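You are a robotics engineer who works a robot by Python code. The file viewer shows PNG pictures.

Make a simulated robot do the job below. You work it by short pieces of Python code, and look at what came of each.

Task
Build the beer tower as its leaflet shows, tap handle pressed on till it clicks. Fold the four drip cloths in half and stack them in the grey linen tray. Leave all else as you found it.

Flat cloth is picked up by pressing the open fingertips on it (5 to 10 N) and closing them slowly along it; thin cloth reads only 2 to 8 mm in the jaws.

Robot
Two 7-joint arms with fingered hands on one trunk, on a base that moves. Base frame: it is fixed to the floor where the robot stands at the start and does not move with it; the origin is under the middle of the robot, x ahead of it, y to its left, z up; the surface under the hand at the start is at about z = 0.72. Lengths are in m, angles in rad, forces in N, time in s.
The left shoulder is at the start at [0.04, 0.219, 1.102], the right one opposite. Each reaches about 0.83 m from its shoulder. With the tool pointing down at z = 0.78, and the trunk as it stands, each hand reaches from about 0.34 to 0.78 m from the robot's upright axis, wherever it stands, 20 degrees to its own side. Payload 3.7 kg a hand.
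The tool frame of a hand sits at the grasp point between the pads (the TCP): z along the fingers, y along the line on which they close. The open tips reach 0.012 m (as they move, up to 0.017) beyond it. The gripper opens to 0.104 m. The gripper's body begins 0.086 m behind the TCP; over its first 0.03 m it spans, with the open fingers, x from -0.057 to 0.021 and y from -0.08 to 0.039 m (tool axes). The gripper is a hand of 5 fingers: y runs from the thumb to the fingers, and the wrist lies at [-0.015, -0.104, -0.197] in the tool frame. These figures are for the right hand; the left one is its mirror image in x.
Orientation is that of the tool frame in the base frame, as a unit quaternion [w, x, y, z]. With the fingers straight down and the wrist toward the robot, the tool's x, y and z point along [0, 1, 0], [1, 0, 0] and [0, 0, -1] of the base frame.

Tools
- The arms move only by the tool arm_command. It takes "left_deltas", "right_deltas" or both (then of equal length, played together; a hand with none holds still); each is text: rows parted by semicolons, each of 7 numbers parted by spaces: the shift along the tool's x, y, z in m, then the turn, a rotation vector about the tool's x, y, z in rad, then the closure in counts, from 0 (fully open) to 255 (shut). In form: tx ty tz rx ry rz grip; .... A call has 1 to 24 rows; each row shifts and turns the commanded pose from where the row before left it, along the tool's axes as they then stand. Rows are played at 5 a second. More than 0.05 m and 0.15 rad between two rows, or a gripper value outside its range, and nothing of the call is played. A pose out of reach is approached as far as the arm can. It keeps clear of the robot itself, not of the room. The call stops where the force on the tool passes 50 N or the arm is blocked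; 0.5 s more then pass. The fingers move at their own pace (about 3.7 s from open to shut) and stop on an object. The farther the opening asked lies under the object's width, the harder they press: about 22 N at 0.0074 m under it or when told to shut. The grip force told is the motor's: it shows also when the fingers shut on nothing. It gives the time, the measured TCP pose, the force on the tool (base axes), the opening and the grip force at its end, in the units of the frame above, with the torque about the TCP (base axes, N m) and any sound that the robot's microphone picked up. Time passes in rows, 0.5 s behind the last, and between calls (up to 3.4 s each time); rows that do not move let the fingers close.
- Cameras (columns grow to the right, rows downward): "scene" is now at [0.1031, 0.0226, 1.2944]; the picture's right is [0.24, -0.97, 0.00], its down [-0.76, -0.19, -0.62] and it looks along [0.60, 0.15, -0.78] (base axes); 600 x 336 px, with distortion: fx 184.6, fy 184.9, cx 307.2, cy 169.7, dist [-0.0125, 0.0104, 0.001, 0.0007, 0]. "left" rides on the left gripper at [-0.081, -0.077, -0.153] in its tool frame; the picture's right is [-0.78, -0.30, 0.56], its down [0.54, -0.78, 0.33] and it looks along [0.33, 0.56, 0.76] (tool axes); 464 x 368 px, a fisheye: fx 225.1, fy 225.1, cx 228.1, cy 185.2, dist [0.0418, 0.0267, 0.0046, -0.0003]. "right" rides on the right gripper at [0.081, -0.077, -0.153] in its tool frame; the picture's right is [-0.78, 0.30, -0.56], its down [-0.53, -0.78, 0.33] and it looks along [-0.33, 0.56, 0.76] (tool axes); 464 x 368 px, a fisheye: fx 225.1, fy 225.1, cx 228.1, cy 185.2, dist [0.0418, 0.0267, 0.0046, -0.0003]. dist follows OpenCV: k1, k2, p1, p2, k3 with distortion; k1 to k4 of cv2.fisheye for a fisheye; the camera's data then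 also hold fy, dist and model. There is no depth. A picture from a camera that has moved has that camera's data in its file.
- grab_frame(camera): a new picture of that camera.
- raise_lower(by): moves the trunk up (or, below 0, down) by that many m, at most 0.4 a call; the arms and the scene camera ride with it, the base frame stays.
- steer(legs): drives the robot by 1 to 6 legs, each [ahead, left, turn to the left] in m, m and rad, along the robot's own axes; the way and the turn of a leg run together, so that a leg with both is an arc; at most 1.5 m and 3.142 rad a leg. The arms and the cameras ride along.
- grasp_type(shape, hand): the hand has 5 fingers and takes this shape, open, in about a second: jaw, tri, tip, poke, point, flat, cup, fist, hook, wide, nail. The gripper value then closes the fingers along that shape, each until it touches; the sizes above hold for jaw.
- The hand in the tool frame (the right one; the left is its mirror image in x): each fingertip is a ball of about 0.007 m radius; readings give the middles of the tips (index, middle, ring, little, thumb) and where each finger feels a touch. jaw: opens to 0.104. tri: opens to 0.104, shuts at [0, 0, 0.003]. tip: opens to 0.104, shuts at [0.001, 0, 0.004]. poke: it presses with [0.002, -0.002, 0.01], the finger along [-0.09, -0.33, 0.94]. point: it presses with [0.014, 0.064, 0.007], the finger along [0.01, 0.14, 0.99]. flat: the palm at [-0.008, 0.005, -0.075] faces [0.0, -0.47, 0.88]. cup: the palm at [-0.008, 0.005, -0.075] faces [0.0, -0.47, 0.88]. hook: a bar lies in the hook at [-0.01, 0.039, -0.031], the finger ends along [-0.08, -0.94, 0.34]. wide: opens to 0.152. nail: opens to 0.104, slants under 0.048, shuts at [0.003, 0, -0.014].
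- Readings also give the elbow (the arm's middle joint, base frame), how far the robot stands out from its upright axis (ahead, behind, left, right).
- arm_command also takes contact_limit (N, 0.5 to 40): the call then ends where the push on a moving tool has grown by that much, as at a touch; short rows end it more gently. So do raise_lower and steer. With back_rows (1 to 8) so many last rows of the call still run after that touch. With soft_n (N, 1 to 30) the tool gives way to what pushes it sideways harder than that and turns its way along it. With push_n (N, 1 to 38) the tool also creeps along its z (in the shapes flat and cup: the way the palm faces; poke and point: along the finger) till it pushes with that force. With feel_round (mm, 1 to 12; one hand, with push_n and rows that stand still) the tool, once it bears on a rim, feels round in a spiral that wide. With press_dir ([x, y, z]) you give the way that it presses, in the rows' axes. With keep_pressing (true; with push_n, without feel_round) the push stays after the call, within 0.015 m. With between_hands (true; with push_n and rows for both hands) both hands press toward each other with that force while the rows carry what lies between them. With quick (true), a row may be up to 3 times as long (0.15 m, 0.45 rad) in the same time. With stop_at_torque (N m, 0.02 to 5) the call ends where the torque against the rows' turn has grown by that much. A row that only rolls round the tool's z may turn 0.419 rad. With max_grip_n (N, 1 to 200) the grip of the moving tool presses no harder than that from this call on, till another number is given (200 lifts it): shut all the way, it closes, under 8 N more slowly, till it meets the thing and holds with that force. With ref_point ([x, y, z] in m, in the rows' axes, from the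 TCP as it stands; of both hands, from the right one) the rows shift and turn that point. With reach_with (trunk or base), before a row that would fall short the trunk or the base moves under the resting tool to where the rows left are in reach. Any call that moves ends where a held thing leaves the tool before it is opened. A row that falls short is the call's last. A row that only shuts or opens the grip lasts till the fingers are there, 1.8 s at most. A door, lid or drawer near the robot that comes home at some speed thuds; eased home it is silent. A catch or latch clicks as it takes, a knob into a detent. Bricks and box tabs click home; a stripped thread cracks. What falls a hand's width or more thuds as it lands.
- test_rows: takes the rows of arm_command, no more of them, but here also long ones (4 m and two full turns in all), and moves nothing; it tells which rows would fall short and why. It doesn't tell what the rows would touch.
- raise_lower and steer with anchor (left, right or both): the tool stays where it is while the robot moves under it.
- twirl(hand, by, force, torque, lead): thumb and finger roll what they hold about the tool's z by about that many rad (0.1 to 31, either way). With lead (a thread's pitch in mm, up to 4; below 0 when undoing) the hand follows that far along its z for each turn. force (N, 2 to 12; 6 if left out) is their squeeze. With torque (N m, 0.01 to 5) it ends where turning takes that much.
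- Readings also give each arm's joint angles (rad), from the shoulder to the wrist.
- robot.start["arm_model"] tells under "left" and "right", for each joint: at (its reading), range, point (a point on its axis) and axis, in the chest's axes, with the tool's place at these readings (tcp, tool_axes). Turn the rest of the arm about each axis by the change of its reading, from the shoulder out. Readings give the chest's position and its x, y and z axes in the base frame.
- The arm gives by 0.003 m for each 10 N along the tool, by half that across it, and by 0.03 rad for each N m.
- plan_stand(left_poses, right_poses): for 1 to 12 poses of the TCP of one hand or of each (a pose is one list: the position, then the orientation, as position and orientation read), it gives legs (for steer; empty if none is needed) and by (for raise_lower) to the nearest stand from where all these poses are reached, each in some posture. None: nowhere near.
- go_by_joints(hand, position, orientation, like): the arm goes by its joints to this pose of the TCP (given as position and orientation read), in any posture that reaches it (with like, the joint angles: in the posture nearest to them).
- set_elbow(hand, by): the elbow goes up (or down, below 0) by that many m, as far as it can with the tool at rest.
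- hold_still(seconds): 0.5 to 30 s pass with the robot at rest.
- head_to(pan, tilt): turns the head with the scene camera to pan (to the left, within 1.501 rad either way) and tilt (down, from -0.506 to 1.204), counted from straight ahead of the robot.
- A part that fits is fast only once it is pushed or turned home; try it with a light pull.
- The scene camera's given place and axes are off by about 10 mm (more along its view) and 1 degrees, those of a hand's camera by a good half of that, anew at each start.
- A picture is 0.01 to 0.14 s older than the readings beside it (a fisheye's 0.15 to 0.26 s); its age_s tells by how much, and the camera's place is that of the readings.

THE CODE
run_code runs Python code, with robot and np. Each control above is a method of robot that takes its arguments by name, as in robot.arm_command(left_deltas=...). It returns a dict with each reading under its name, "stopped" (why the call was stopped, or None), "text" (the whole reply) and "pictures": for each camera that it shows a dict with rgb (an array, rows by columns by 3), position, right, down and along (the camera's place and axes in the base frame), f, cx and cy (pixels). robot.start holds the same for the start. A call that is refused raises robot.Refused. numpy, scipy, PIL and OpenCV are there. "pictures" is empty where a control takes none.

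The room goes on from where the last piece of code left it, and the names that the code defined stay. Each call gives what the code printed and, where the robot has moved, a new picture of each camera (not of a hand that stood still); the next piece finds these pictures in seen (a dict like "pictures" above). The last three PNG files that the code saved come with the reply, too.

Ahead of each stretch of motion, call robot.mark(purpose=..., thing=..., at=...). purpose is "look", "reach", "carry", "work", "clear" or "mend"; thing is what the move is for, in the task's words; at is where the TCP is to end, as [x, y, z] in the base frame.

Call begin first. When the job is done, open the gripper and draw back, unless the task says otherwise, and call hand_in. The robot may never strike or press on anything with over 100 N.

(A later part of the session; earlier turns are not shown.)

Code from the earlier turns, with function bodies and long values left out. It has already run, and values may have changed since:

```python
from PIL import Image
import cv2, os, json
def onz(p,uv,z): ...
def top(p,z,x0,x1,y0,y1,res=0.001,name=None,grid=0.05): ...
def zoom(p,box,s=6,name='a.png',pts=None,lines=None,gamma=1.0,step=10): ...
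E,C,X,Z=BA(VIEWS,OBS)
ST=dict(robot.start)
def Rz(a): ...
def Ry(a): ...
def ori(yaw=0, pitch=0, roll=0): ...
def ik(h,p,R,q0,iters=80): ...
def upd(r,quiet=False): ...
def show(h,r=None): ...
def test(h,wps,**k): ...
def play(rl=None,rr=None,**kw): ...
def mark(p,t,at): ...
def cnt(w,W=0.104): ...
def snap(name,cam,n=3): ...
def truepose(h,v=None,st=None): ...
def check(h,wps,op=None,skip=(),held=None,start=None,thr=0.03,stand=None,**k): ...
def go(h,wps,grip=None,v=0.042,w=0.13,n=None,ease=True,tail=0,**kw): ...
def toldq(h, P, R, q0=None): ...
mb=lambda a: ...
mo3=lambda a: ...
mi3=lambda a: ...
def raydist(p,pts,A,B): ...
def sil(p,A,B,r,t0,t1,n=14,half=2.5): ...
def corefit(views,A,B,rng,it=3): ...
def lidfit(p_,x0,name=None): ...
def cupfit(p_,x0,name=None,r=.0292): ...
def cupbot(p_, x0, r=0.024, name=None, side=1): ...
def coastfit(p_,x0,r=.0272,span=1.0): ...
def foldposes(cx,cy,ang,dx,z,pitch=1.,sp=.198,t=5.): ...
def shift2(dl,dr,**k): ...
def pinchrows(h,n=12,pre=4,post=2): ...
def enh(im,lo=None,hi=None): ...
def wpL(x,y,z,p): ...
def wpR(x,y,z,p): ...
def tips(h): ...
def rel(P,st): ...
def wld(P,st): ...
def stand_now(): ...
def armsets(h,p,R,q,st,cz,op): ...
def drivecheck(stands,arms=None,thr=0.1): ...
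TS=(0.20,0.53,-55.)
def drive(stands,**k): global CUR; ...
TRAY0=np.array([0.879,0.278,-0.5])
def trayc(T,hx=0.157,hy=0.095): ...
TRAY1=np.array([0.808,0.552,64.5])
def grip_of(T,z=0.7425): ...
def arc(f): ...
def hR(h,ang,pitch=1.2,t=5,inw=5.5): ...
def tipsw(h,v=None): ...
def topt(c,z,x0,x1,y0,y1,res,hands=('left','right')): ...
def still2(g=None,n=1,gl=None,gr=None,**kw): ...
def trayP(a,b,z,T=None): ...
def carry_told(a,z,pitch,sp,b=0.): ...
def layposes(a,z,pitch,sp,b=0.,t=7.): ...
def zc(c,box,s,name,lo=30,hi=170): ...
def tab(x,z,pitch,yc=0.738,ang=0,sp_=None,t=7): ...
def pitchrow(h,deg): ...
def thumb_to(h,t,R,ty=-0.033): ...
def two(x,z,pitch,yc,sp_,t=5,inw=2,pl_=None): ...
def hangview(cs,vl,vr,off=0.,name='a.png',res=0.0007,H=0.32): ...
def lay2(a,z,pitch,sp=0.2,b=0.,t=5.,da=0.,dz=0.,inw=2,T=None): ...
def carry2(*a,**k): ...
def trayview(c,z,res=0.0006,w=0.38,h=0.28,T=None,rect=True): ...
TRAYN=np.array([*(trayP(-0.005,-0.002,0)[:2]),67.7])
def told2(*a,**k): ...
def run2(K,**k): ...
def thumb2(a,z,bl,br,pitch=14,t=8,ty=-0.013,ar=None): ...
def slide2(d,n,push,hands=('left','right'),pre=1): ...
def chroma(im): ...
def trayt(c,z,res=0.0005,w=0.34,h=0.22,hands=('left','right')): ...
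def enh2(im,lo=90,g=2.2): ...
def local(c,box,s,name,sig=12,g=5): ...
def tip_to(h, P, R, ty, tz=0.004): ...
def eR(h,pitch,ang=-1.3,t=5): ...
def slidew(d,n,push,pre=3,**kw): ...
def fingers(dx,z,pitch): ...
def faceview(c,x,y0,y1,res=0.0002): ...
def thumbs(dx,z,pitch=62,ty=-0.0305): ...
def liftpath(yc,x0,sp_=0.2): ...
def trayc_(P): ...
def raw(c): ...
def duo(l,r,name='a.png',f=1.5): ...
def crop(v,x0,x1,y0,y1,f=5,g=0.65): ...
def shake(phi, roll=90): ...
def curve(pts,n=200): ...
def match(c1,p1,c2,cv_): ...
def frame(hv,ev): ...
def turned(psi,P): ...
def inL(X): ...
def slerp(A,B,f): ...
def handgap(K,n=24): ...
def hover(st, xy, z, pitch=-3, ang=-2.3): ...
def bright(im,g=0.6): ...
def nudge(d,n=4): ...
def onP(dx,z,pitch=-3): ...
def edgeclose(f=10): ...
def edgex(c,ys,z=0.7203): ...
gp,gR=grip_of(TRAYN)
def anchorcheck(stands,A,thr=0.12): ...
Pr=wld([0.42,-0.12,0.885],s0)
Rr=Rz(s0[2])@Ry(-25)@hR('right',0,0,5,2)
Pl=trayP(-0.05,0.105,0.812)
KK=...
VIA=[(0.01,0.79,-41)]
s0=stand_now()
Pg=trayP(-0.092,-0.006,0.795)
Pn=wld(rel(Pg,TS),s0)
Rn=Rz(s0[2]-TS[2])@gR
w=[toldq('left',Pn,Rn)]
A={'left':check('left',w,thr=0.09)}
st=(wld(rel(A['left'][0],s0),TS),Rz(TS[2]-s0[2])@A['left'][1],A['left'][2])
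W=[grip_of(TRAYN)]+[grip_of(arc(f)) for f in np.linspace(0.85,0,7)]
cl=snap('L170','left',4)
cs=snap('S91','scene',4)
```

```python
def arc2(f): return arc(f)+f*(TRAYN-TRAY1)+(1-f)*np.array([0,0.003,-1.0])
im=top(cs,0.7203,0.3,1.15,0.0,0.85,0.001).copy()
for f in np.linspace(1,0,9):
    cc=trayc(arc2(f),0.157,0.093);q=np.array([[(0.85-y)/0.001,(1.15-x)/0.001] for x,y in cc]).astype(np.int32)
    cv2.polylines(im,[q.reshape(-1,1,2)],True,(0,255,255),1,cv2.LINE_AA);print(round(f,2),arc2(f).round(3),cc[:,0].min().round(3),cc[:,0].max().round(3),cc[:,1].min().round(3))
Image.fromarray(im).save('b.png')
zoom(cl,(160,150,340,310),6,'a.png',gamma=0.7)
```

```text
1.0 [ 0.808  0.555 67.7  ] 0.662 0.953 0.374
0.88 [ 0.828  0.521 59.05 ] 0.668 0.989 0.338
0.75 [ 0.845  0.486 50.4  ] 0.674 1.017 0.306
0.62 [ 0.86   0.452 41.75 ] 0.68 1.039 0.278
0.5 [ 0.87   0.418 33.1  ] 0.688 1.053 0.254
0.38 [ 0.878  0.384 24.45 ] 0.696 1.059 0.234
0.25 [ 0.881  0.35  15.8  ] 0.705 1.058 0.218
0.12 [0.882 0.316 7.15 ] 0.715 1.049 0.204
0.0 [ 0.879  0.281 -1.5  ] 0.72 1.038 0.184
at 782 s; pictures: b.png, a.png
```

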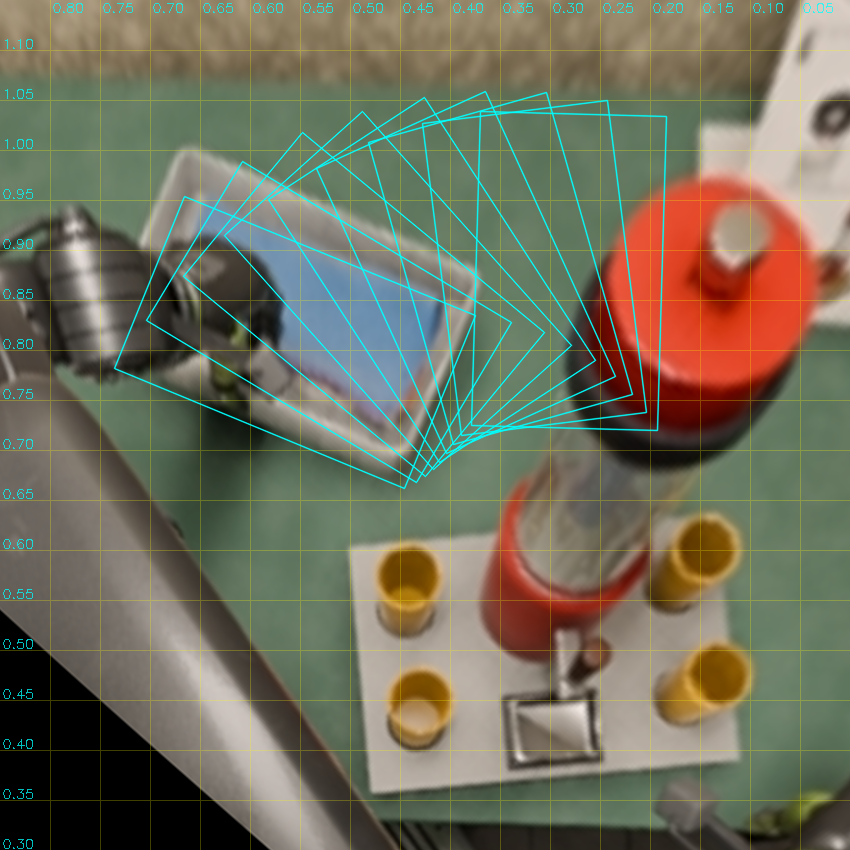

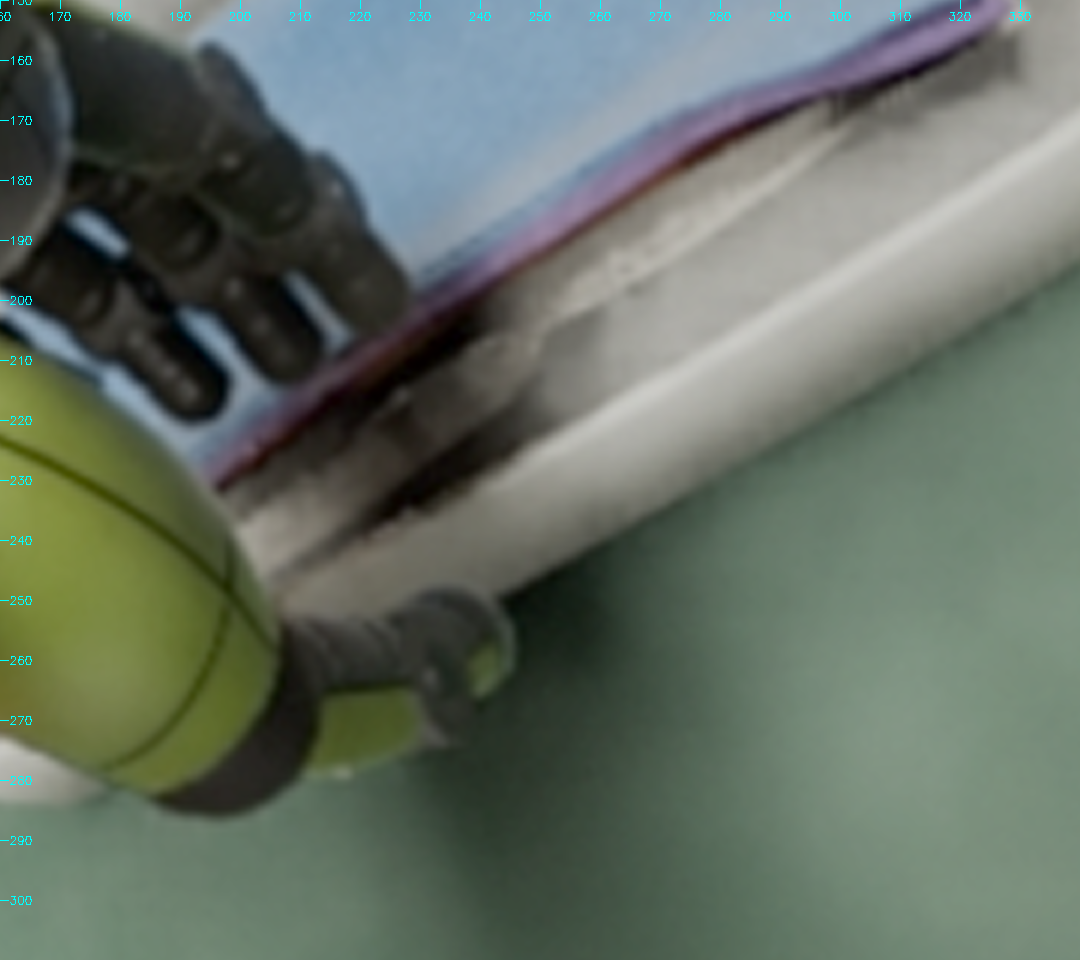

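```python
Pg=trayP(-0.088,-0.006,0.745)
r=go('left',[toldq('left',Pg+[0,0,0.035],gR)],grip=cnt(0.026),v=0.005)
r=go('left',[toldq('left',Pg,gR)],v=0.008,contact_limit=4)
cl=snap('L171','left',3)
zoom(cl,(160,150,340,310),5,'a.png',gamma=0.7)
if not r['stopped']:
    r=play(['0 0 0 0 0 0 255']*3,None,max_grip_n=22);show('left',r)
    print(ST['left_touch'],ST['left_fingertips'])
    cl=snap('L172','left',3);Image.fromarray(trayview(cl,0.762)).save('c.png')
```

```text
left p [0.7202 0.5761 0.7801] F [0.4, 0.2, 1.8] T [0.07, 0.17, -0.06] open 0.0267 gf 0.0 elbow [0.5048, 0.8909, 1.0608] q [-0.922, 0.813, 0.34, 2.183, 0.145, -0.881, 1.107] t 784.5
    left joints allow a turn about the tool's z of: [0.524, -4.538]
left p [0.7198 0.5781 0.7452] F [0.0, -0.1, 0.0] T [0.0, 0.0, 0.0] open 0.0267 gf 0.1 elbow [0.4951, 0.8822, 1.0401] q [-0.848, 0.757, 0.25, 2.082, 0.073, -0.817, 1.1] t 786.4
    left joints allow a turn about the tool's z of: [0.698, -4.712]
left p [0.7198 0.5779 0.745 ] F [1.3, -1.3, -0.1] T [0.01, 0.04, -0.25] open 0.0 gf 21.7 elbow [0.496, 0.883, 1.0408] q [-0.852, 0.763, 0.25, 2.08, 0.079, -0.812, 1.098] t 788.6
    left_mean force: [1.07, -0.46, 0.29]
    left_touch: [[-0.0054, 0.0008, 0.0041], [0.0108, 0.0021, 0.0028], [0.0277, 0.0011, 0.0003], [0.0431, 0.003, -0.0118], [-0.0003, -0.0045, 0.0025]]
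    right_mean force: [-0.53, 0.31, -0.33]
    left joints allow a turn about the tool's z of: [0.698, -4.712]
[[-0.0054, 0.0008, 0.0041], [0.0108, 0.0021, 0.0028], [0.0277, 0.0011, 0.0003], [0.0431, 0.003, -0.0118], [-0.0003, -0.0045, 0.0025]] [[-0.0054, 0.0056, 0.0041], [0.0109, 0.0056, 0.0022], [0.0277, 0.0068, -0.0002], [0.0434, 0.0072, -0.0113], [0.0001, -0.0083, 0.0026]]
at 789 s; pictures: scene, left, a.png, c.png
```

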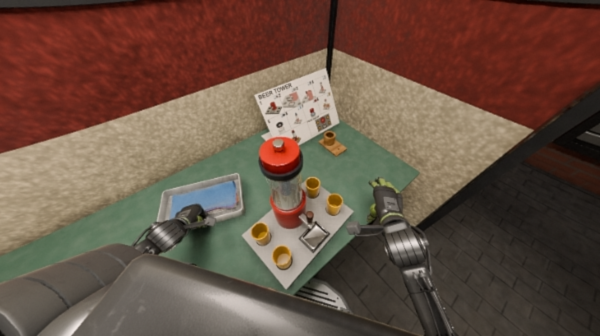

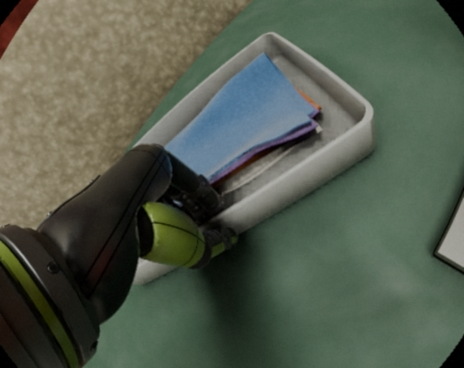

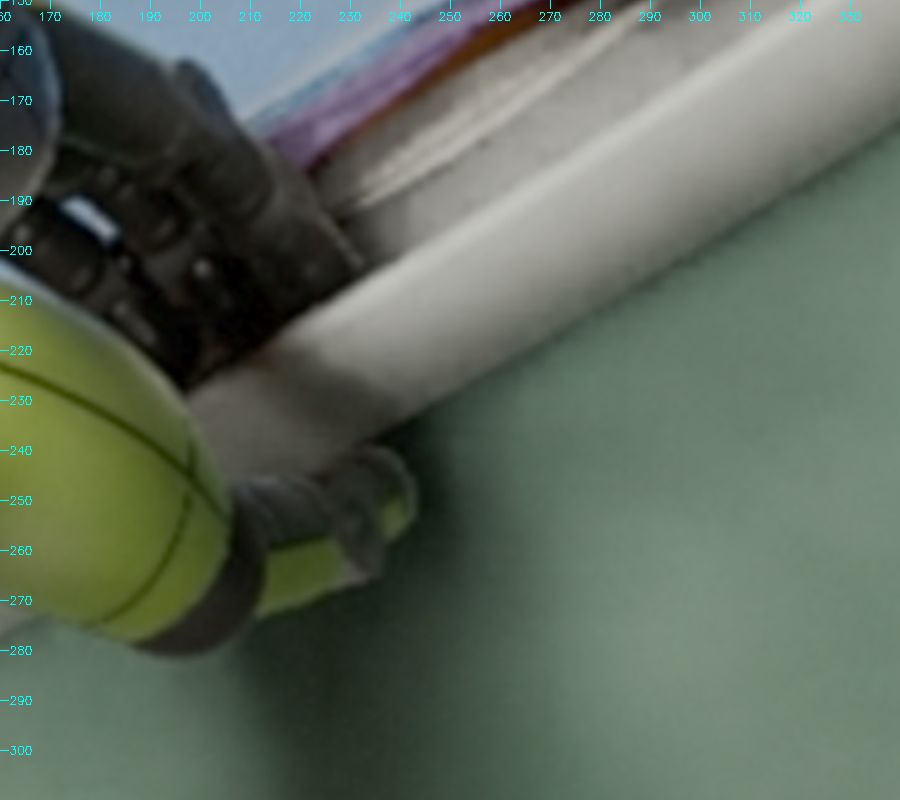

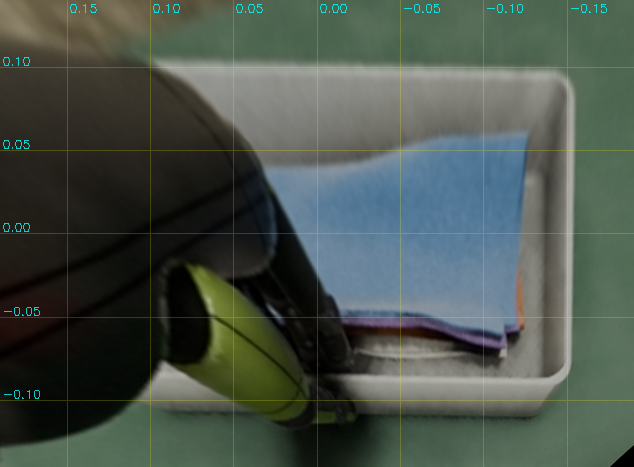

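```python
off=truepose('left')[0]-grip_of(TRAYN,0.745)[0];print(off)
W=[];q=np.array(ST['left_joint angles']);cp=np.array(ST['chest position']);Rc=np.array(ST['chest axes']).T
for f in np.linspace(1,0,9)[1:]:
    P_,R_=grip_of(arc2(f),0.745);P_=P_+f*off*[1,1,0]+[-0.012*np.sin(np.pi*f),0,0]
    q,e=ik('left',Rc.T@(P_-cp),Rc.T@R_,q);W.append(toldq('left',P_,R_,q))
print(np.round([w_[0] for w_ in W],4))
check('left',W,thr=0.08);test('left',W,v=0.014,w=0.06)
mark('carry','linen tray: slide it back to its place',W[-1][0])
r=go('left',W,v=0.014,w=0.06,tail=1)
cl=snap('L173','left',4);cs=snap('S92','scene',4)
print(truepose('left')[0])
im=top(cl,0.762,0.65,1.12,0.08,0.48,0.0007).copy()
cc=trayc(TRAY0,0.157,0.095);q_=np.array([[(0.48-y)/0.0007,(1.12-x)/0.0007] for x,y in cc]).astype(np.int32);cv2.polylines(im,[q_.reshape(-1,1,2)],True,(0,255,255),1,cv2.LINE_AA)
im2=top(cs,0.762,0.65,1.12,0.08,0.48,0.0007).copy();cv2.polylines(im2,[q_.reshape(-1,1,2)],True,(0,255,255),1,cv2.LINE_AA)
Image.fromarray(np.hstack([im,im2])).save('b.png')
```

```text
[ 0.004  -0.0022  0.    ]
[[0.7406 0.5567 0.7448]
 [0.7603 0.5351 0.7443]
 [0.7797 0.5126 0.7437]
 [0.7992 0.4886 0.7432]
 [0.8194 0.4626 0.7429]
 [0.839  0.4343 0.7428]
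 [0.8571 0.4036 0.743 ]
 [0.8732 0.3708 0.7435]]
left n 16 ik err 0.0 q [ 0.54  0.8  -0.44  0.82  1.61 -0.97 -1.23] elbow [0.662 0.646 1.021] {'hand-table': (0.012, 6)}
22 every row is in reach
left fingertips at the last pose, as now bent (base frame): [[0.869, 0.366, 0.739], [0.885, 0.365, 0.74], [0.902, 0.364, 0.744], [0.917, 0.364, 0.756], [0.874, 0.38, 0.74]]
left p [0.8667 0.3681 0.7407] F [-13.2, -0.6, -1.4] T [-0.03, -0.16, 0.0] open 0.0 gf 22.1 elbow [0.676, 0.655, 1.043] q [0.62, 0.899, -0.764, 0.859, 1.862, -0.846, -1.227] t 793.6
    left_touch: [[-0.0067, 0.0031, 0.0038], -, -, -, [-0.013, 0.0038, -0.0012]]
    left joints allow a turn about the tool's z of: [0.349, -0.349]
[0.8693 0.3702 0.7425]
at 794 s; pictures: scene, left, b.png
```

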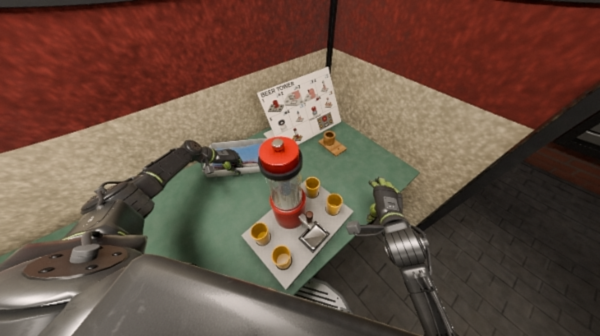

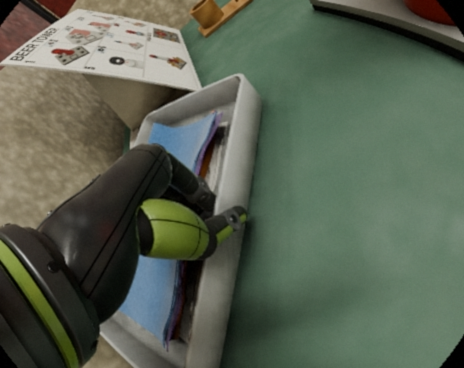

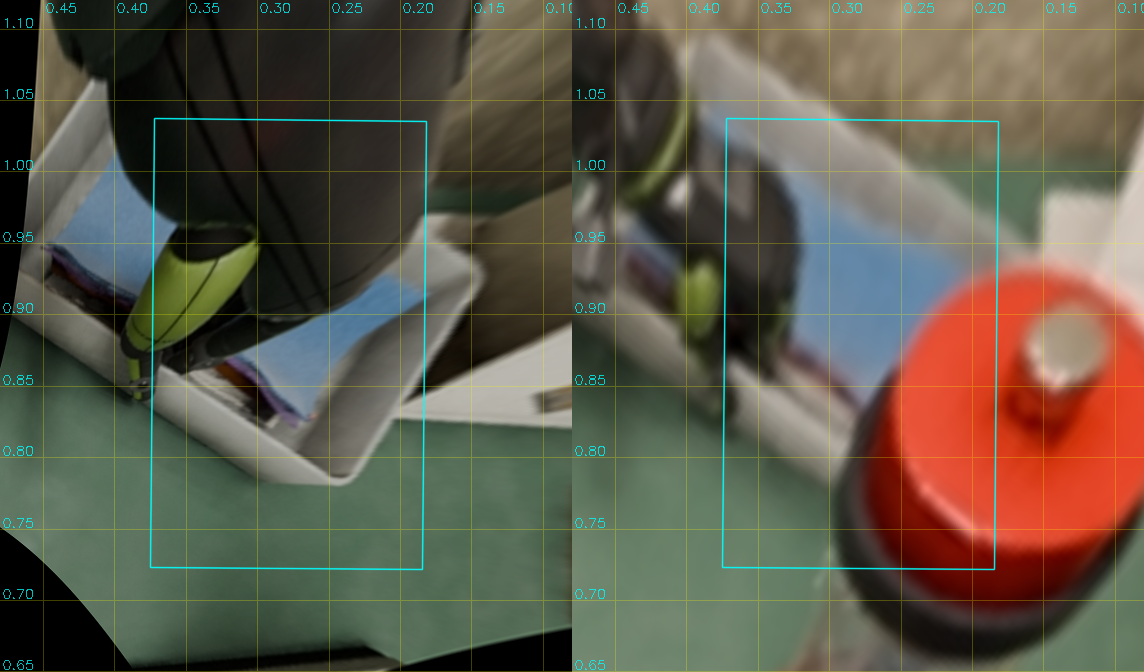

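```python
cs=snap('S92','scene',8);cr=snap('R153','right',5);cl=snap('L173','left',6)
a=zoom(C['S91'],(190,55,360,185),4,None,gamma=0.8,step=20);b=zoom(cs,(190,55,360,185),4,None,gamma=0.8,step=20)
Image.fromarray(np.hstack([a,b])).save('a.png')
zoom(cl,(0,0,300,368),3,'b.png',gamma=0.7,step=20)
zoom(cr,(0,0,240,160),5,'c.png',gamma=0.8,step=20)
print(ST['left_fingertips'],ST['left_force'])
```

```text
[[-0.0027, 0.006, 0.0035], [0.0104, 0.0001, -0.0004], [0.0259, 0.0012, -0.0018], [0.0413, 0.0036, -0.0131], [-0.0169, 0.002, -0.0011]] [-13.2, -0.6, -1.4]
at 794 s; pictures: a.png, b.png, c.png
```

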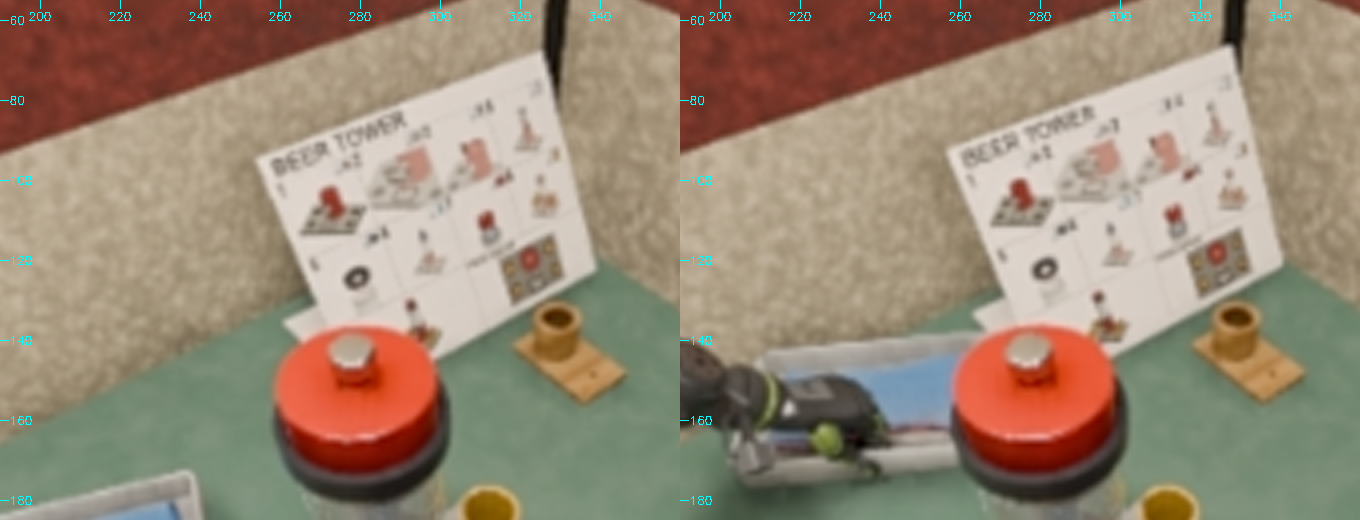

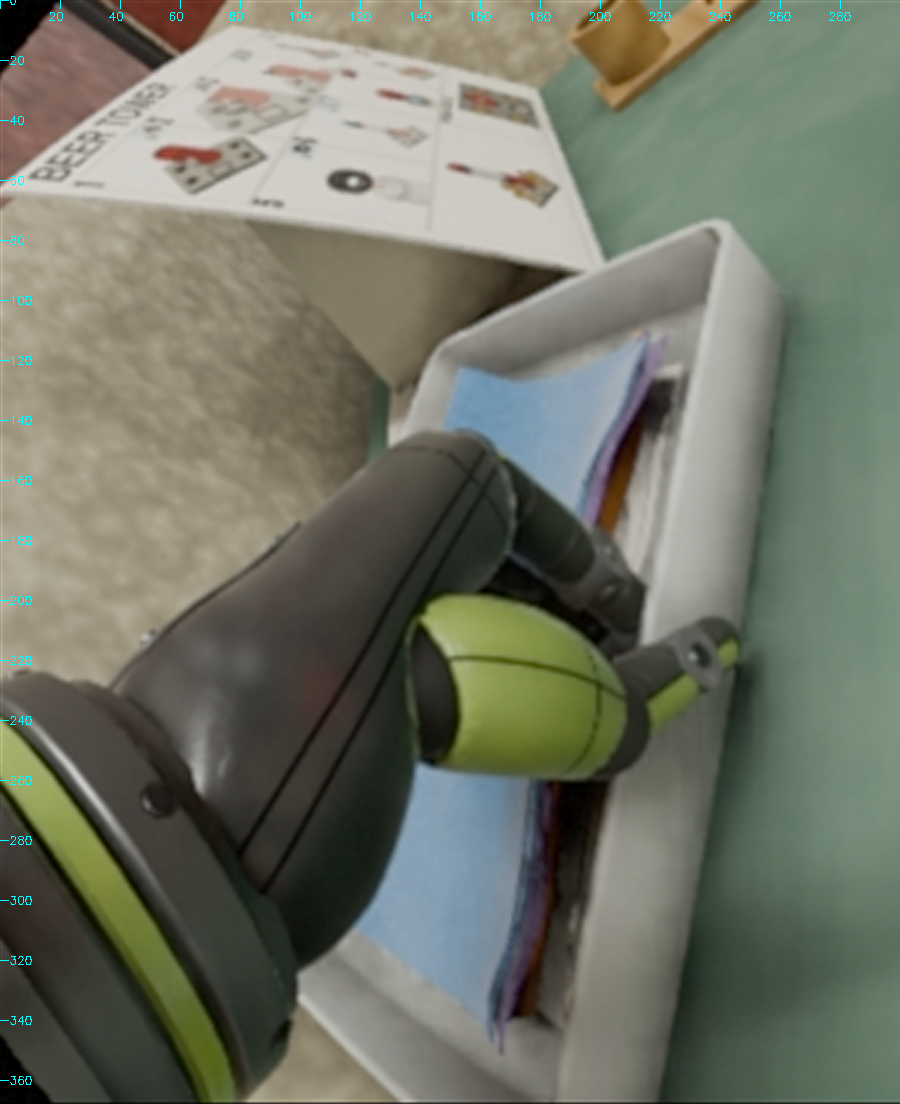

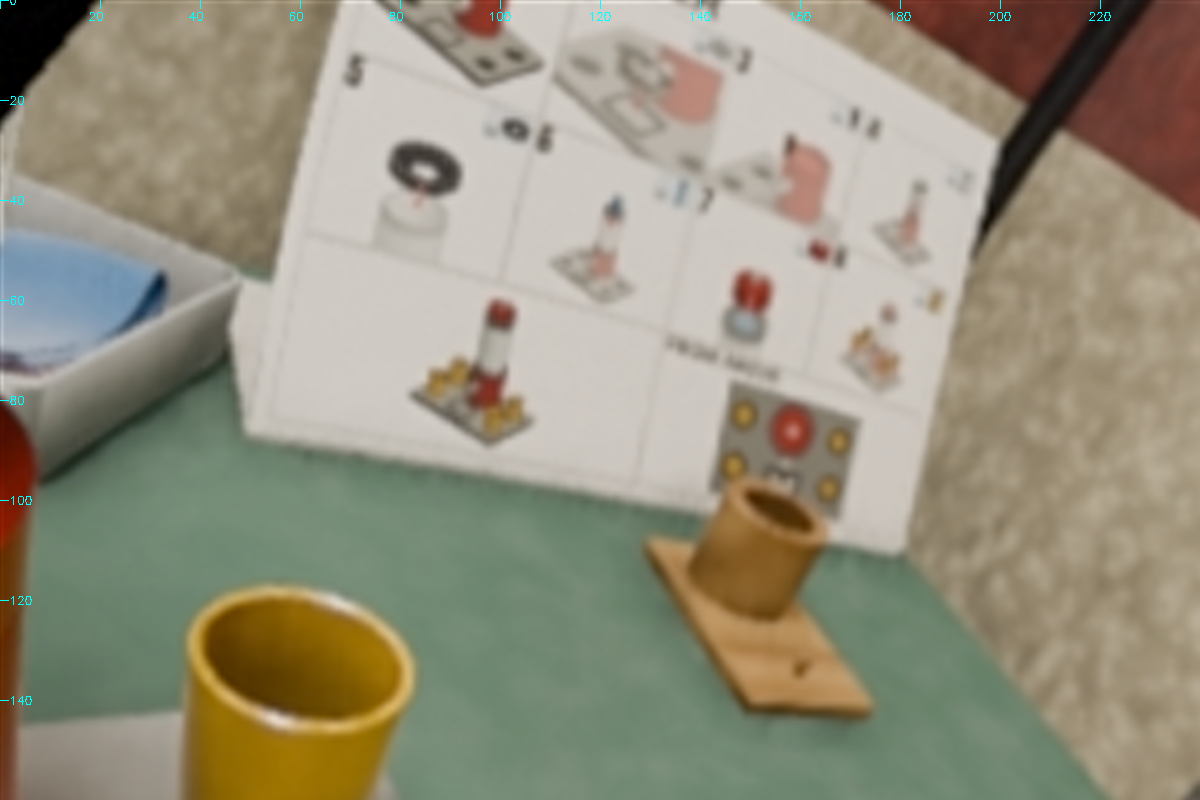

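```python
def rimline(c,uv,z=0.762):
    P=onz(c,np.array(uv,float),z);d=P[-1]-P[0];return P.round(4),round(float(np.degrees(np.arctan2(d[1],d[0]))),1)
print(rimline(cl,[(238,85),(228,140),(217,208),(203,280),(188,360)]))
print(rimline(cl,[(146,116),(190,93),(232,74.5)]))
print(rimline(cs,[(262,139),(235,140.5),(212,143)]))
for n,u0,u1 in(('base corner',(261,135.7),(263.3,133.7)),('right foot',(339.5,122),(341,121))):
    print(n,onz(C['S91'],u0,0.722).round(3),onz(cs,u1,0.722).round(3))
print('leaflet left foot',onz(cr,(49,87),0.722).round(3),onz(cl,(202,87),0.724).round(3))
```

```text
(array([[0.7917, 0.2539, 0.762 ],
       [0.8281, 0.3117, 0.762 ],
       [0.8602, 0.3644, 0.762 ],
       [0.8912, 0.4103, 0.762 ],
       [0.9261, 0.4623, 0.762 ]]), 57.2)
(array([[0.9278, 0.1442, 0.762 ],
       [0.8446, 0.1941, 0.762 ],
       [0.7894, 0.2289, 0.762 ]]), 148.5)
Traceback (most recent call last):
  File "code335", line 5, in <module>
    print(rimline(cs,[(262,139),(235,140.5),(212,143)]))
          ~~~~~~~^^^^^^^^^^^^^^^^^^^^^^^^^^^^^^^^^^^^^^
  File "code335", line 2, in rimline
    P=onz(c,np.array(uv,float),z);d=P[-1]-P[0];return P.round(4),round(float(np.degrees(np.arctan2(d[1],d[0]))),1)
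  File "code2", line 37, in onz
    d=ray(p,uv); t=(z-p['position'][2])/d[:,2]
  File "code2", line 19, in ray
    n=cv2.undistortPoints(uv,KK(p),np.array(p['dist']))[:,0]
                             ~~^^^
TypeError: 'list' object is not callable
at 794 s; pictures: none, as the robot has not moved
```

```python
def KK(p): return np.array([[p['f'],0,p['cx']],[0,p.get('fy',p['f']),p['cy']],[0,0,1.]])
print(rimline(cs,[(262,139),(235,140.5),(212,143)]))
for n,u0,u1 in(('base corner',(261,135.7),(263.3,133.7)),('right foot',(339.5,122),(341,121))):
    print(n,onz(C['S91'],u0,0.722).round(3),onz(cs,u1,0.722).round(3))
print('leaflet left foot',onz(cr,(49,87),0.722).round(3),onz(cl,(202,87),0.724).round(3))
```

```text
(array([[0.9499, 0.1768, 0.762 ],
       [1.0323, 0.2865, 0.762 ],
       [1.0933, 0.3828, 0.762 ]]), 55.2)
base corner [1.02  0.149 0.722] [1.024 0.13  0.722]
right foot [ 0.814 -0.266  0.722] [ 0.813 -0.279  0.722]
leaflet left foot [0.844 0.134 0.722] [0.838 0.13  0.724]
at 794 s; pictures: none, as the robot has not moved
```

```python
TN=np.array([0.939,0.315,57.2])
Image.fromarray(np.hstack([trayview(cl,0.75,T=TN),trayview(C['L170'],0.75,T=TRAYN+[0.0046,-0.0019,0])])).save('c.png')
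def wallgrip(T,b,z=0.753,pitch=3,out=0.):
    return np.array([T[0],T[1],z])+Rz(T[2])@[b,0.092+out,0],ori(T[2]-90,pitch)
def seq(PR):
    W=[];q=np.array(ST['left_joint angles']);cp=np.array(ST['chest position']);Rc=np.array(ST['chest axes']).T
    for P_,R_ in PR:
        q,e=ik('left',Rc.T@(P_-cp),Rc.T@R_,q);W.append(toldq('left',P_,R_,q))
    return W
T1=TN+[*(Rz(57.2)@[0,0.015,0])[:2],0]
def about(T,d,an):
    ic=np.array(T[:2])+d*np.array([np.cos(np.radians(T[2])),np.sin(np.radians(T[2]))])
    return np.array([*(ic-d*np.array([np.cos(np.radians(an)),np.sin(np.radians(an))])),an])
for pitch in(3,-8):
    PR=[wallgrip(T1,0.0,0.746,3),wallgrip(T1,-0.12,pitch=pitch)]+[wallgrip(about(T1,0.15,an),-0.12,pitch=pitch) for an in np.linspace(48,-1,6)]
    W=seq(PR);check('left',W,thr=0.1)
print(about(T1,0.15,-1))
```

```text
left n 34 ik err 0.0003 q [ 0.55  1.57 -1.54  1.67  0.01  0.3   1.05] elbow [0.668 0.798 1.187] {'hand-tube': (0.014, 23), 'hand-base': (0.029, 23), 'hand-table': (0.01, 1), 'hand-collar': (0.098, 20), 'hand-cupD': (0.082, 26), 'arm-tube': (0.056, 20), 'arm-base': (0.075, 20), 'arm-collar': (0.093, 19)}
left n 34 ik err 0.0 q [ 0.02  1.55 -0.88  1.73  1.97 -0.31 -0.92] elbow [0.669 0.796 1.182] {'hand-tube': (0.027, 24), 'hand-base': (0.048, 24), 'hand-table': (0.01, 1), 'arm-tube': (0.079, 20), 'arm-collar': (0.097, 20)}
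[ 0.8577  0.4518 -1.    ]
at 794 s; pictures: c.png
```

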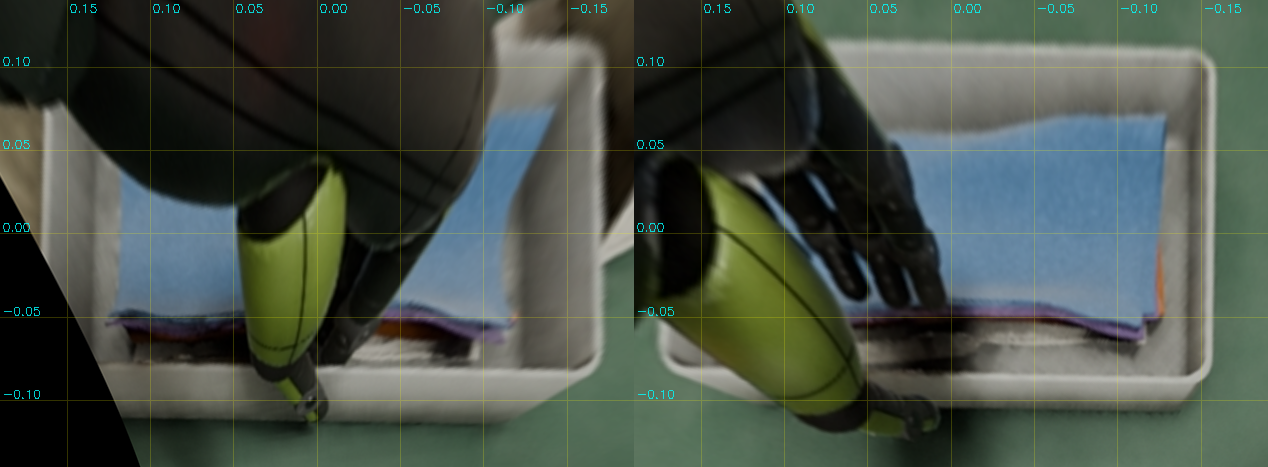

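```python
def wallgrip(T,b,z=0.753,pitch=3,t=0,out=0.):
    return np.array([T[0],T[1],z])+Rz(T[2])@[b,0.092+out,0],ori(T[2]-90,pitch)@Ry(-t)
T1=TN+[*(Rz(57.2)@[0,0.008,0])[:2],0]
for pitch,t,b in((3,15,-0.12),(-5,15,-0.12),(-5,20,-0.115),(0,20,-0.12)):
    PR=[wallgrip(T1,0.0,0.746,3),wallgrip(T1,b,pitch=pitch,t=t)]+[wallgrip(about(T1,0.15,an),b,pitch=pitch,t=t) for an in np.linspace(48,-1,6)]
    W=seq(PR);print(pitch,t,b);check('left',W,thr=0.07)
    print(np.round((PR[1][0]+np.array([[-0.0054,0.0056,0.0041],[0.0109,0.0056,0.0022],[0.0277,0.0068,-0.0002],[0.0434,0.0072,-0.0113],[0.0001,-0.0083,0.0026]])@PR[1][1].T)[:,2],4))
    r=test('left',W)
```

```text
3 15 -0.12
left n 34 ik err 0.0 q [-0.43  1.08  0.08  1.41  1.98 -0.98 -1.17] elbow [0.607 0.822 1.06 ] {'hand-tube': (0.057, 22), 'hand-base': (0.07, 22), 'hand-table': (0.01, 1)}
[0.7507 0.7484 0.7464 0.7531 0.75  ]
22 every row is in reach
left fingertips at the last pose, as now bent (base frame): [[0.742, 0.537, 0.749], [0.756, 0.543, 0.75], [0.772, 0.542, 0.748], [0.79, 0.539, 0.754], [0.73, 0.542, 0.757]]
-5 15 -0.12
left n 34 ik err 0.0 q [-0.33  1.26 -0.19  1.46  2.02 -0.85 -1.04] elbow [0.64  0.81  1.102] {'hand-tube': (0.068, 23), 'hand-table': (0.01, 1)}
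[0.75   0.7476 0.7455 0.7521 0.7512]
22 every row is in reach
left fingertips at the last pose, as now bent (base frame): [[0.742, 0.539, 0.749], [0.756, 0.545, 0.75], [0.772, 0.544, 0.747], [0.79, 0.54, 0.754], [0.73, 0.542, 0.757]]
-5 20 -0.115
left n 33 ik err 0.0 q [-0.23  1.13 -0.11  1.34  1.92 -1.06 -1.01] elbow [0.63  0.8   1.067] {'hand-table': (0.01, 1)}
[0.7505 0.7467 0.7432 0.7482 0.7513]
22 every row is in reach
left fingertips at the last pose, as now bent (base frame): [[0.748, 0.538, 0.749], [0.761, 0.544, 0.749], [0.777, 0.543, 0.745], [0.796, 0.54, 0.75], [0.736, 0.541, 0.759]]
0 20 -0.12
left n 34 ik err 0.0 q [-0.31  1.07  0.01  1.34  1.94 -1.09 -1.1 ] elbow [0.615 0.807 1.053] {'hand-table': (0.01, 1)}
[0.751  0.7472 0.7437 0.7488 0.7505]
22 every row is in reach
left fingertips at the last pose, as now bent (base frame): [[0.743, 0.538, 0.749], [0.756, 0.543, 0.749], [0.772, 0.542, 0.745], [0.791, 0.539, 0.75], [0.731, 0.542, 0.759]]
at 794 s; pictures: scene
```

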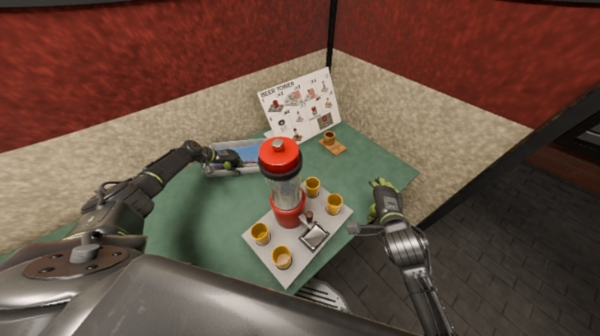

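```python
mark('mend','linen tray: ease it off the wall and take it by its right end',wallgrip(T1,-0.12)[0])
P0,R0_=truepose('left')
PR=[(P0+Rz(57.2)@[0,0.008,0],Rz(8)@R0_),wallgrip(T1,0.004,0.7435,3)]
r=go('left',seq(PR),v=0.004,w=0.1,tail=1)
cl=snap('L174','left',4)
print(ST['left_fingertips'])
Image.fromarray(trayview(cl,0.762,T=T1)).save('c.png')
```

```text
left p [0.8599 0.3719 0.7445] F [-0.4, -0.8, -0.1] T [-0.03, -0.04, -0.26] open 0.0 gf 22.1 elbow [0.6613, 0.703, 1.0339] q [0.38, 0.972, -0.726, 1.433, 0.426, -0.764, 0.986] t 797.4
    left_touch: [[-0.0049, 0.0034, 0.0047], [0.0092, 0.0006, 0.0027], [0.026, -0.0019, -0.0012], -, [-0.0111, -0.0001, 0.0009]]
    left joints allow a turn about the tool's z of: [0.349, -2.094]
[[-0.0043, 0.0078, 0.0049], [0.0105, 0.0057, 0.0036], [0.0267, 0.0031, -0.0012], [0.0413, 0.0036, -0.0131], [-0.012, -0.0043, 0.0023]]
at 798 s; pictures: scene, left, c.png
```

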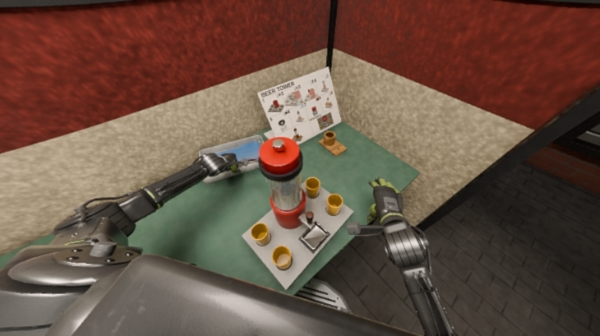

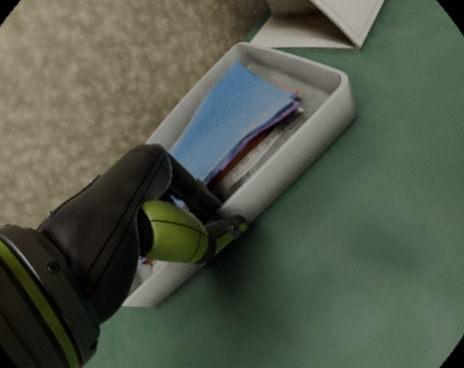

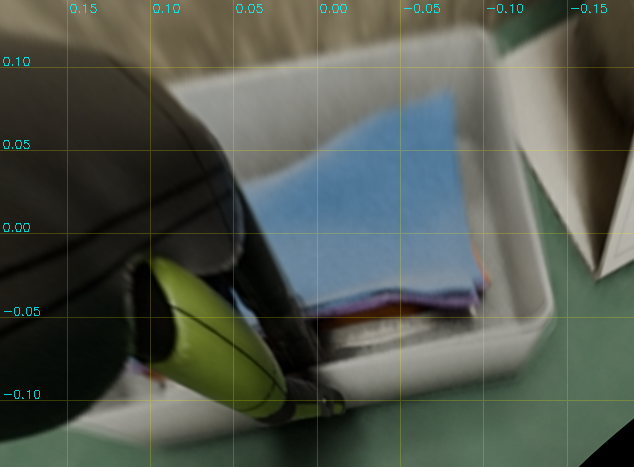

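```python
def fit_tray(c,T,z=0.762):
    im=trayview(c,z,res=0.0004,T=T);Image.fromarray(im).save('c.png')
zoom(cl,(110,20,380,320),3.5,'a.png',gamma=0.8,step=20)
print(rimline(cl,[(340,88),(290,140),(225,203)]))
print(rimline(cl,[(250,45.5),(295,55),(338,70)]))
```

```text
(array([[0.8196, 0.2396, 0.762 ],
       [0.8384, 0.2935, 0.762 ],
       [0.8632, 0.3578, 0.762 ]]), 69.7)
(array([[0.9557, 0.1804, 0.762 ],
       [0.8794, 0.2026, 0.762 ],
       [0.8281, 0.2206, 0.762 ]]), 162.5)
at 798 s; pictures: a.png
```

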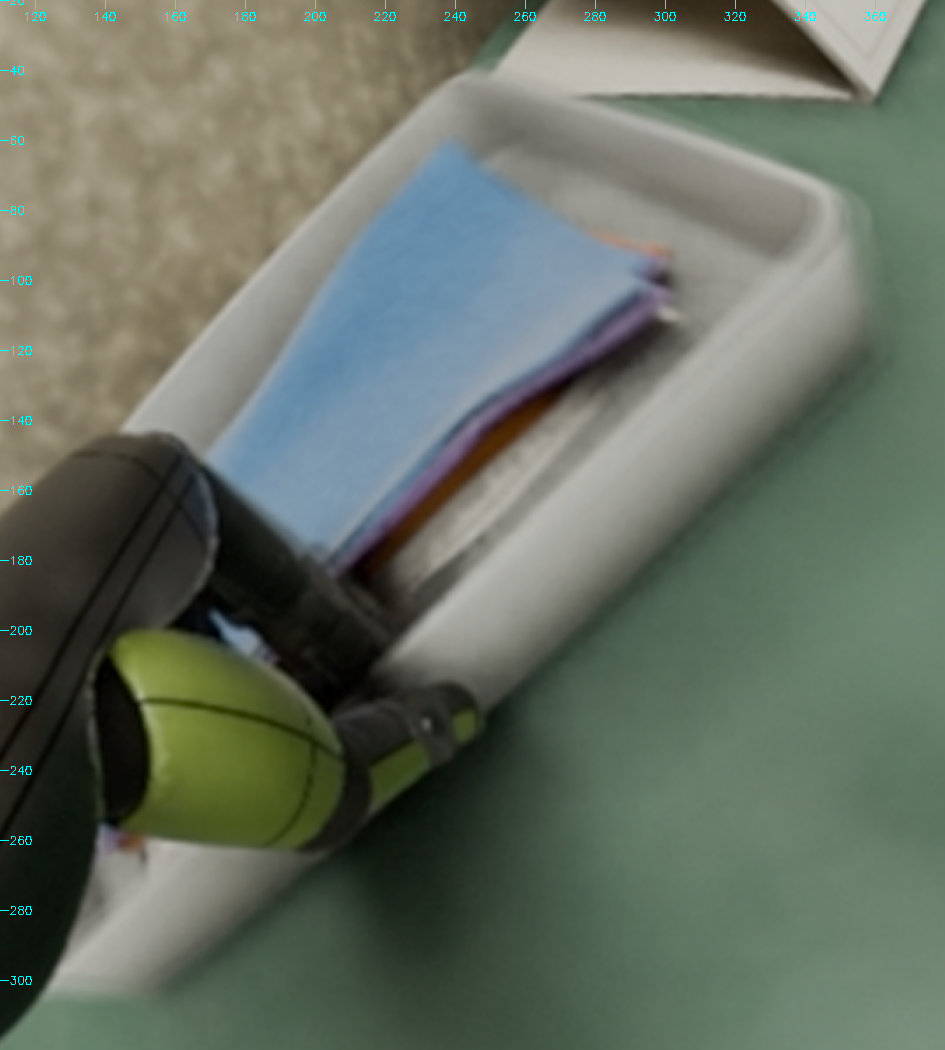

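```python
cl=snap('L174','left',4);cs=snap('S93','scene',5)
zoom(cl,(110,20,380,320),3.5,'a.png',gamma=0.8,step=20)
Image.fromarray(np.hstack([top(c,0.762,0.72,1.14,0.10,0.58,0.0007) for c in(cl,cs)])).save('b.png')
print(ST['left_fingertips'],ST['left_force'])
```

```text
[[-0.0043, 0.0078, 0.0049], [0.0105, 0.0057, 0.0036], [0.0267, 0.0031, -0.0012], [0.0413, 0.0036, -0.0131], [-0.012, -0.0043, 0.0023]] [-0.4, -0.8, -0.1]
at 798 s; pictures: a.png, b.png
```

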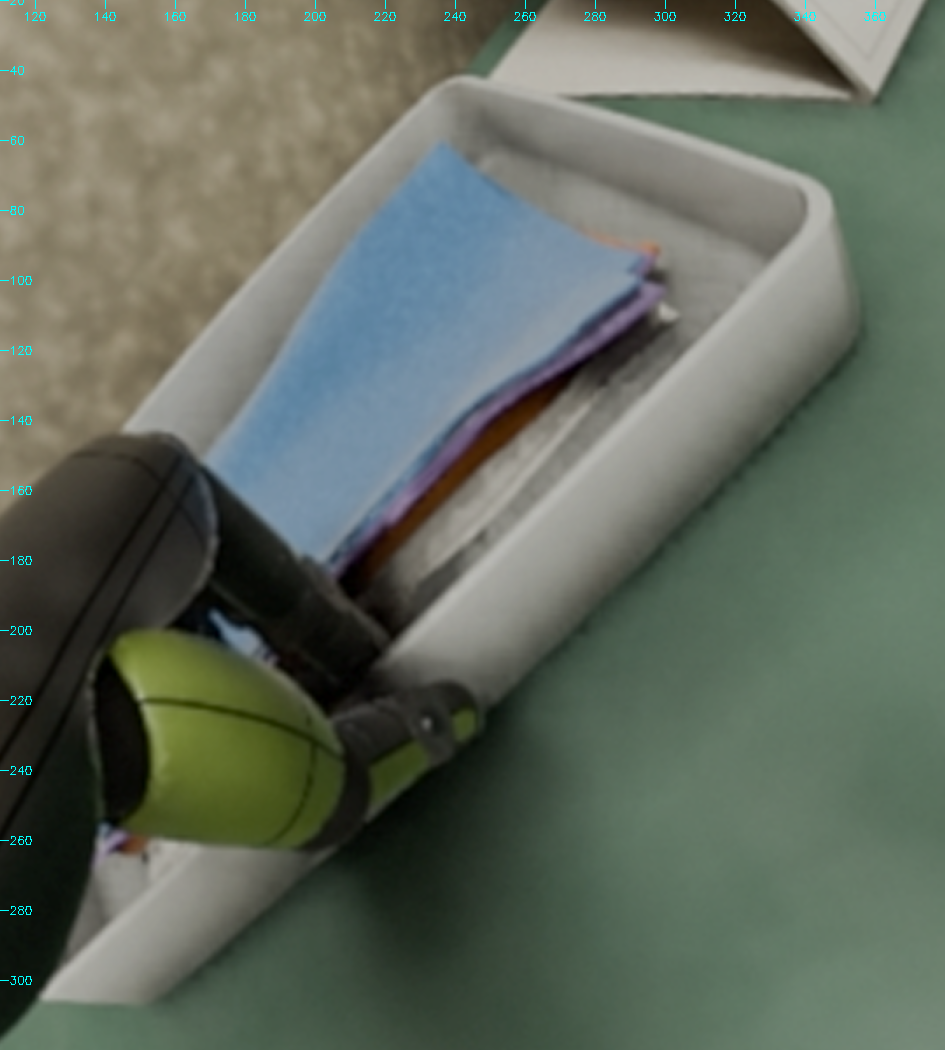

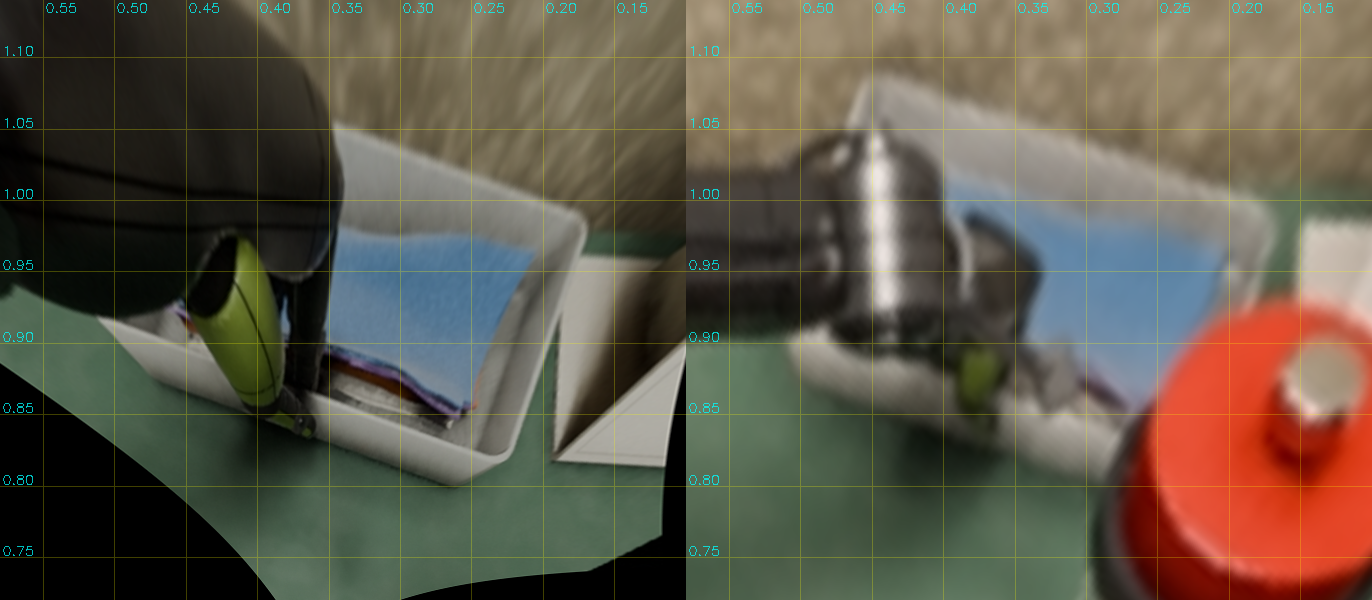

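```python
print(rimline(cl,[(341,88),(290,139),(226,202),(135,292)]))
T2=np.array([0.952,0.339,70.6])
P0,R0_=truepose('left');print(Rz(-T2[2])@(P0-[T2[0],T2[1],0]))
PR=[wallgrip(T2,-0.005,0.75,3,2,0.003),wallgrip(T2,-0.06,0.756,3,9,0.003),wallgrip(T2,-0.118,0.754,3,15,0.003)]
ARC=[wallgrip(about(T2,0.15,an),-0.118,0.754,3,15) for an in np.linspace(60,-1,7)]
check('left',seq(PR+ARC),thr=0.08);test('left',seq(PR+ARC))
r=go('left',seq([(P0+[0,0,0.002],Rz(7)@R0_)]),grip=cnt(0.024),n=4,ease=False,tail=1)
r=go('left',seq(PR),v=0.014,w=0.08)
cl=snap('L175','left',4)
print(ST['left_fingertips'],Rz(-T2[2])@(truepose('left')[0]-[T2[0],T2[1],0]))
zoom(cl,(110,80,380,340),3.5,'a.png',gamma=0.8,step=20)
Image.fromarray(trayview(cl,0.762,T=T2)).save('c.png')
```

```text
(array([[0.8188, 0.2395, 0.762 ],
       [0.8388, 0.2927, 0.762 ],
       [0.8628, 0.3567, 0.762 ],
       [0.9077, 0.4835, 0.762 ]]), 70.0)
[0.0056 0.0944 0.7457]
left n 27 ik err 0.0003 q [ 0.61  1.53 -1.61  1.44 -0.12  0.68  1.31] elbow [0.673 0.792 1.177] {'hand-tube': (0.059, 14), 'hand-base': (0.072, 14), 'hand-table': (0.013, 0)}
16 every row is in reach
left fingertips at the last pose, as now bent (base frame): [[0.721, 0.569, 0.75], [0.738, 0.571, 0.747], [0.752, 0.573, 0.747], [0.77, 0.572, 0.754], [0.713, 0.58, 0.756]]
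left p [0.8602 0.3723 0.7477] F [-0.1, 0.1, 0.0] T [-0.01, -0.01, 0.0] open 0.0235 gf 0.0 elbow [0.6569, 0.6971, 1.026] q [0.377, 0.935, -0.689, 1.452, 0.347, -0.888, 1.108] t 799.3
    left joints allow a turn about the tool's z of: [0.524, -1.92]
left p [0.8183 0.2552 0.7543] F [-0.3, -0.2, 0.5] T [0.07, -0.01, 0.04] open 0.0238 gf 0.1 elbow [0.6378, 0.6299, 0.9899] q [0.485, 0.696, -0.668, 1.344, 0.295, -0.867, 1.253] t 801.7
    left joints allow a turn about the tool's z of: [0.524, -1.745]
[[-0.0063, 0.0185, 0.0048], [0.0111, 0.0186, 0.0042], [0.0273, 0.0197, 0.0002], [0.0422, 0.0203, -0.0123], [-0.0005, -0.0199, 0.0027]] [-0.1181  0.0951  0.7541]
at 802 s; pictures: scene, left, a.png, c.png
```

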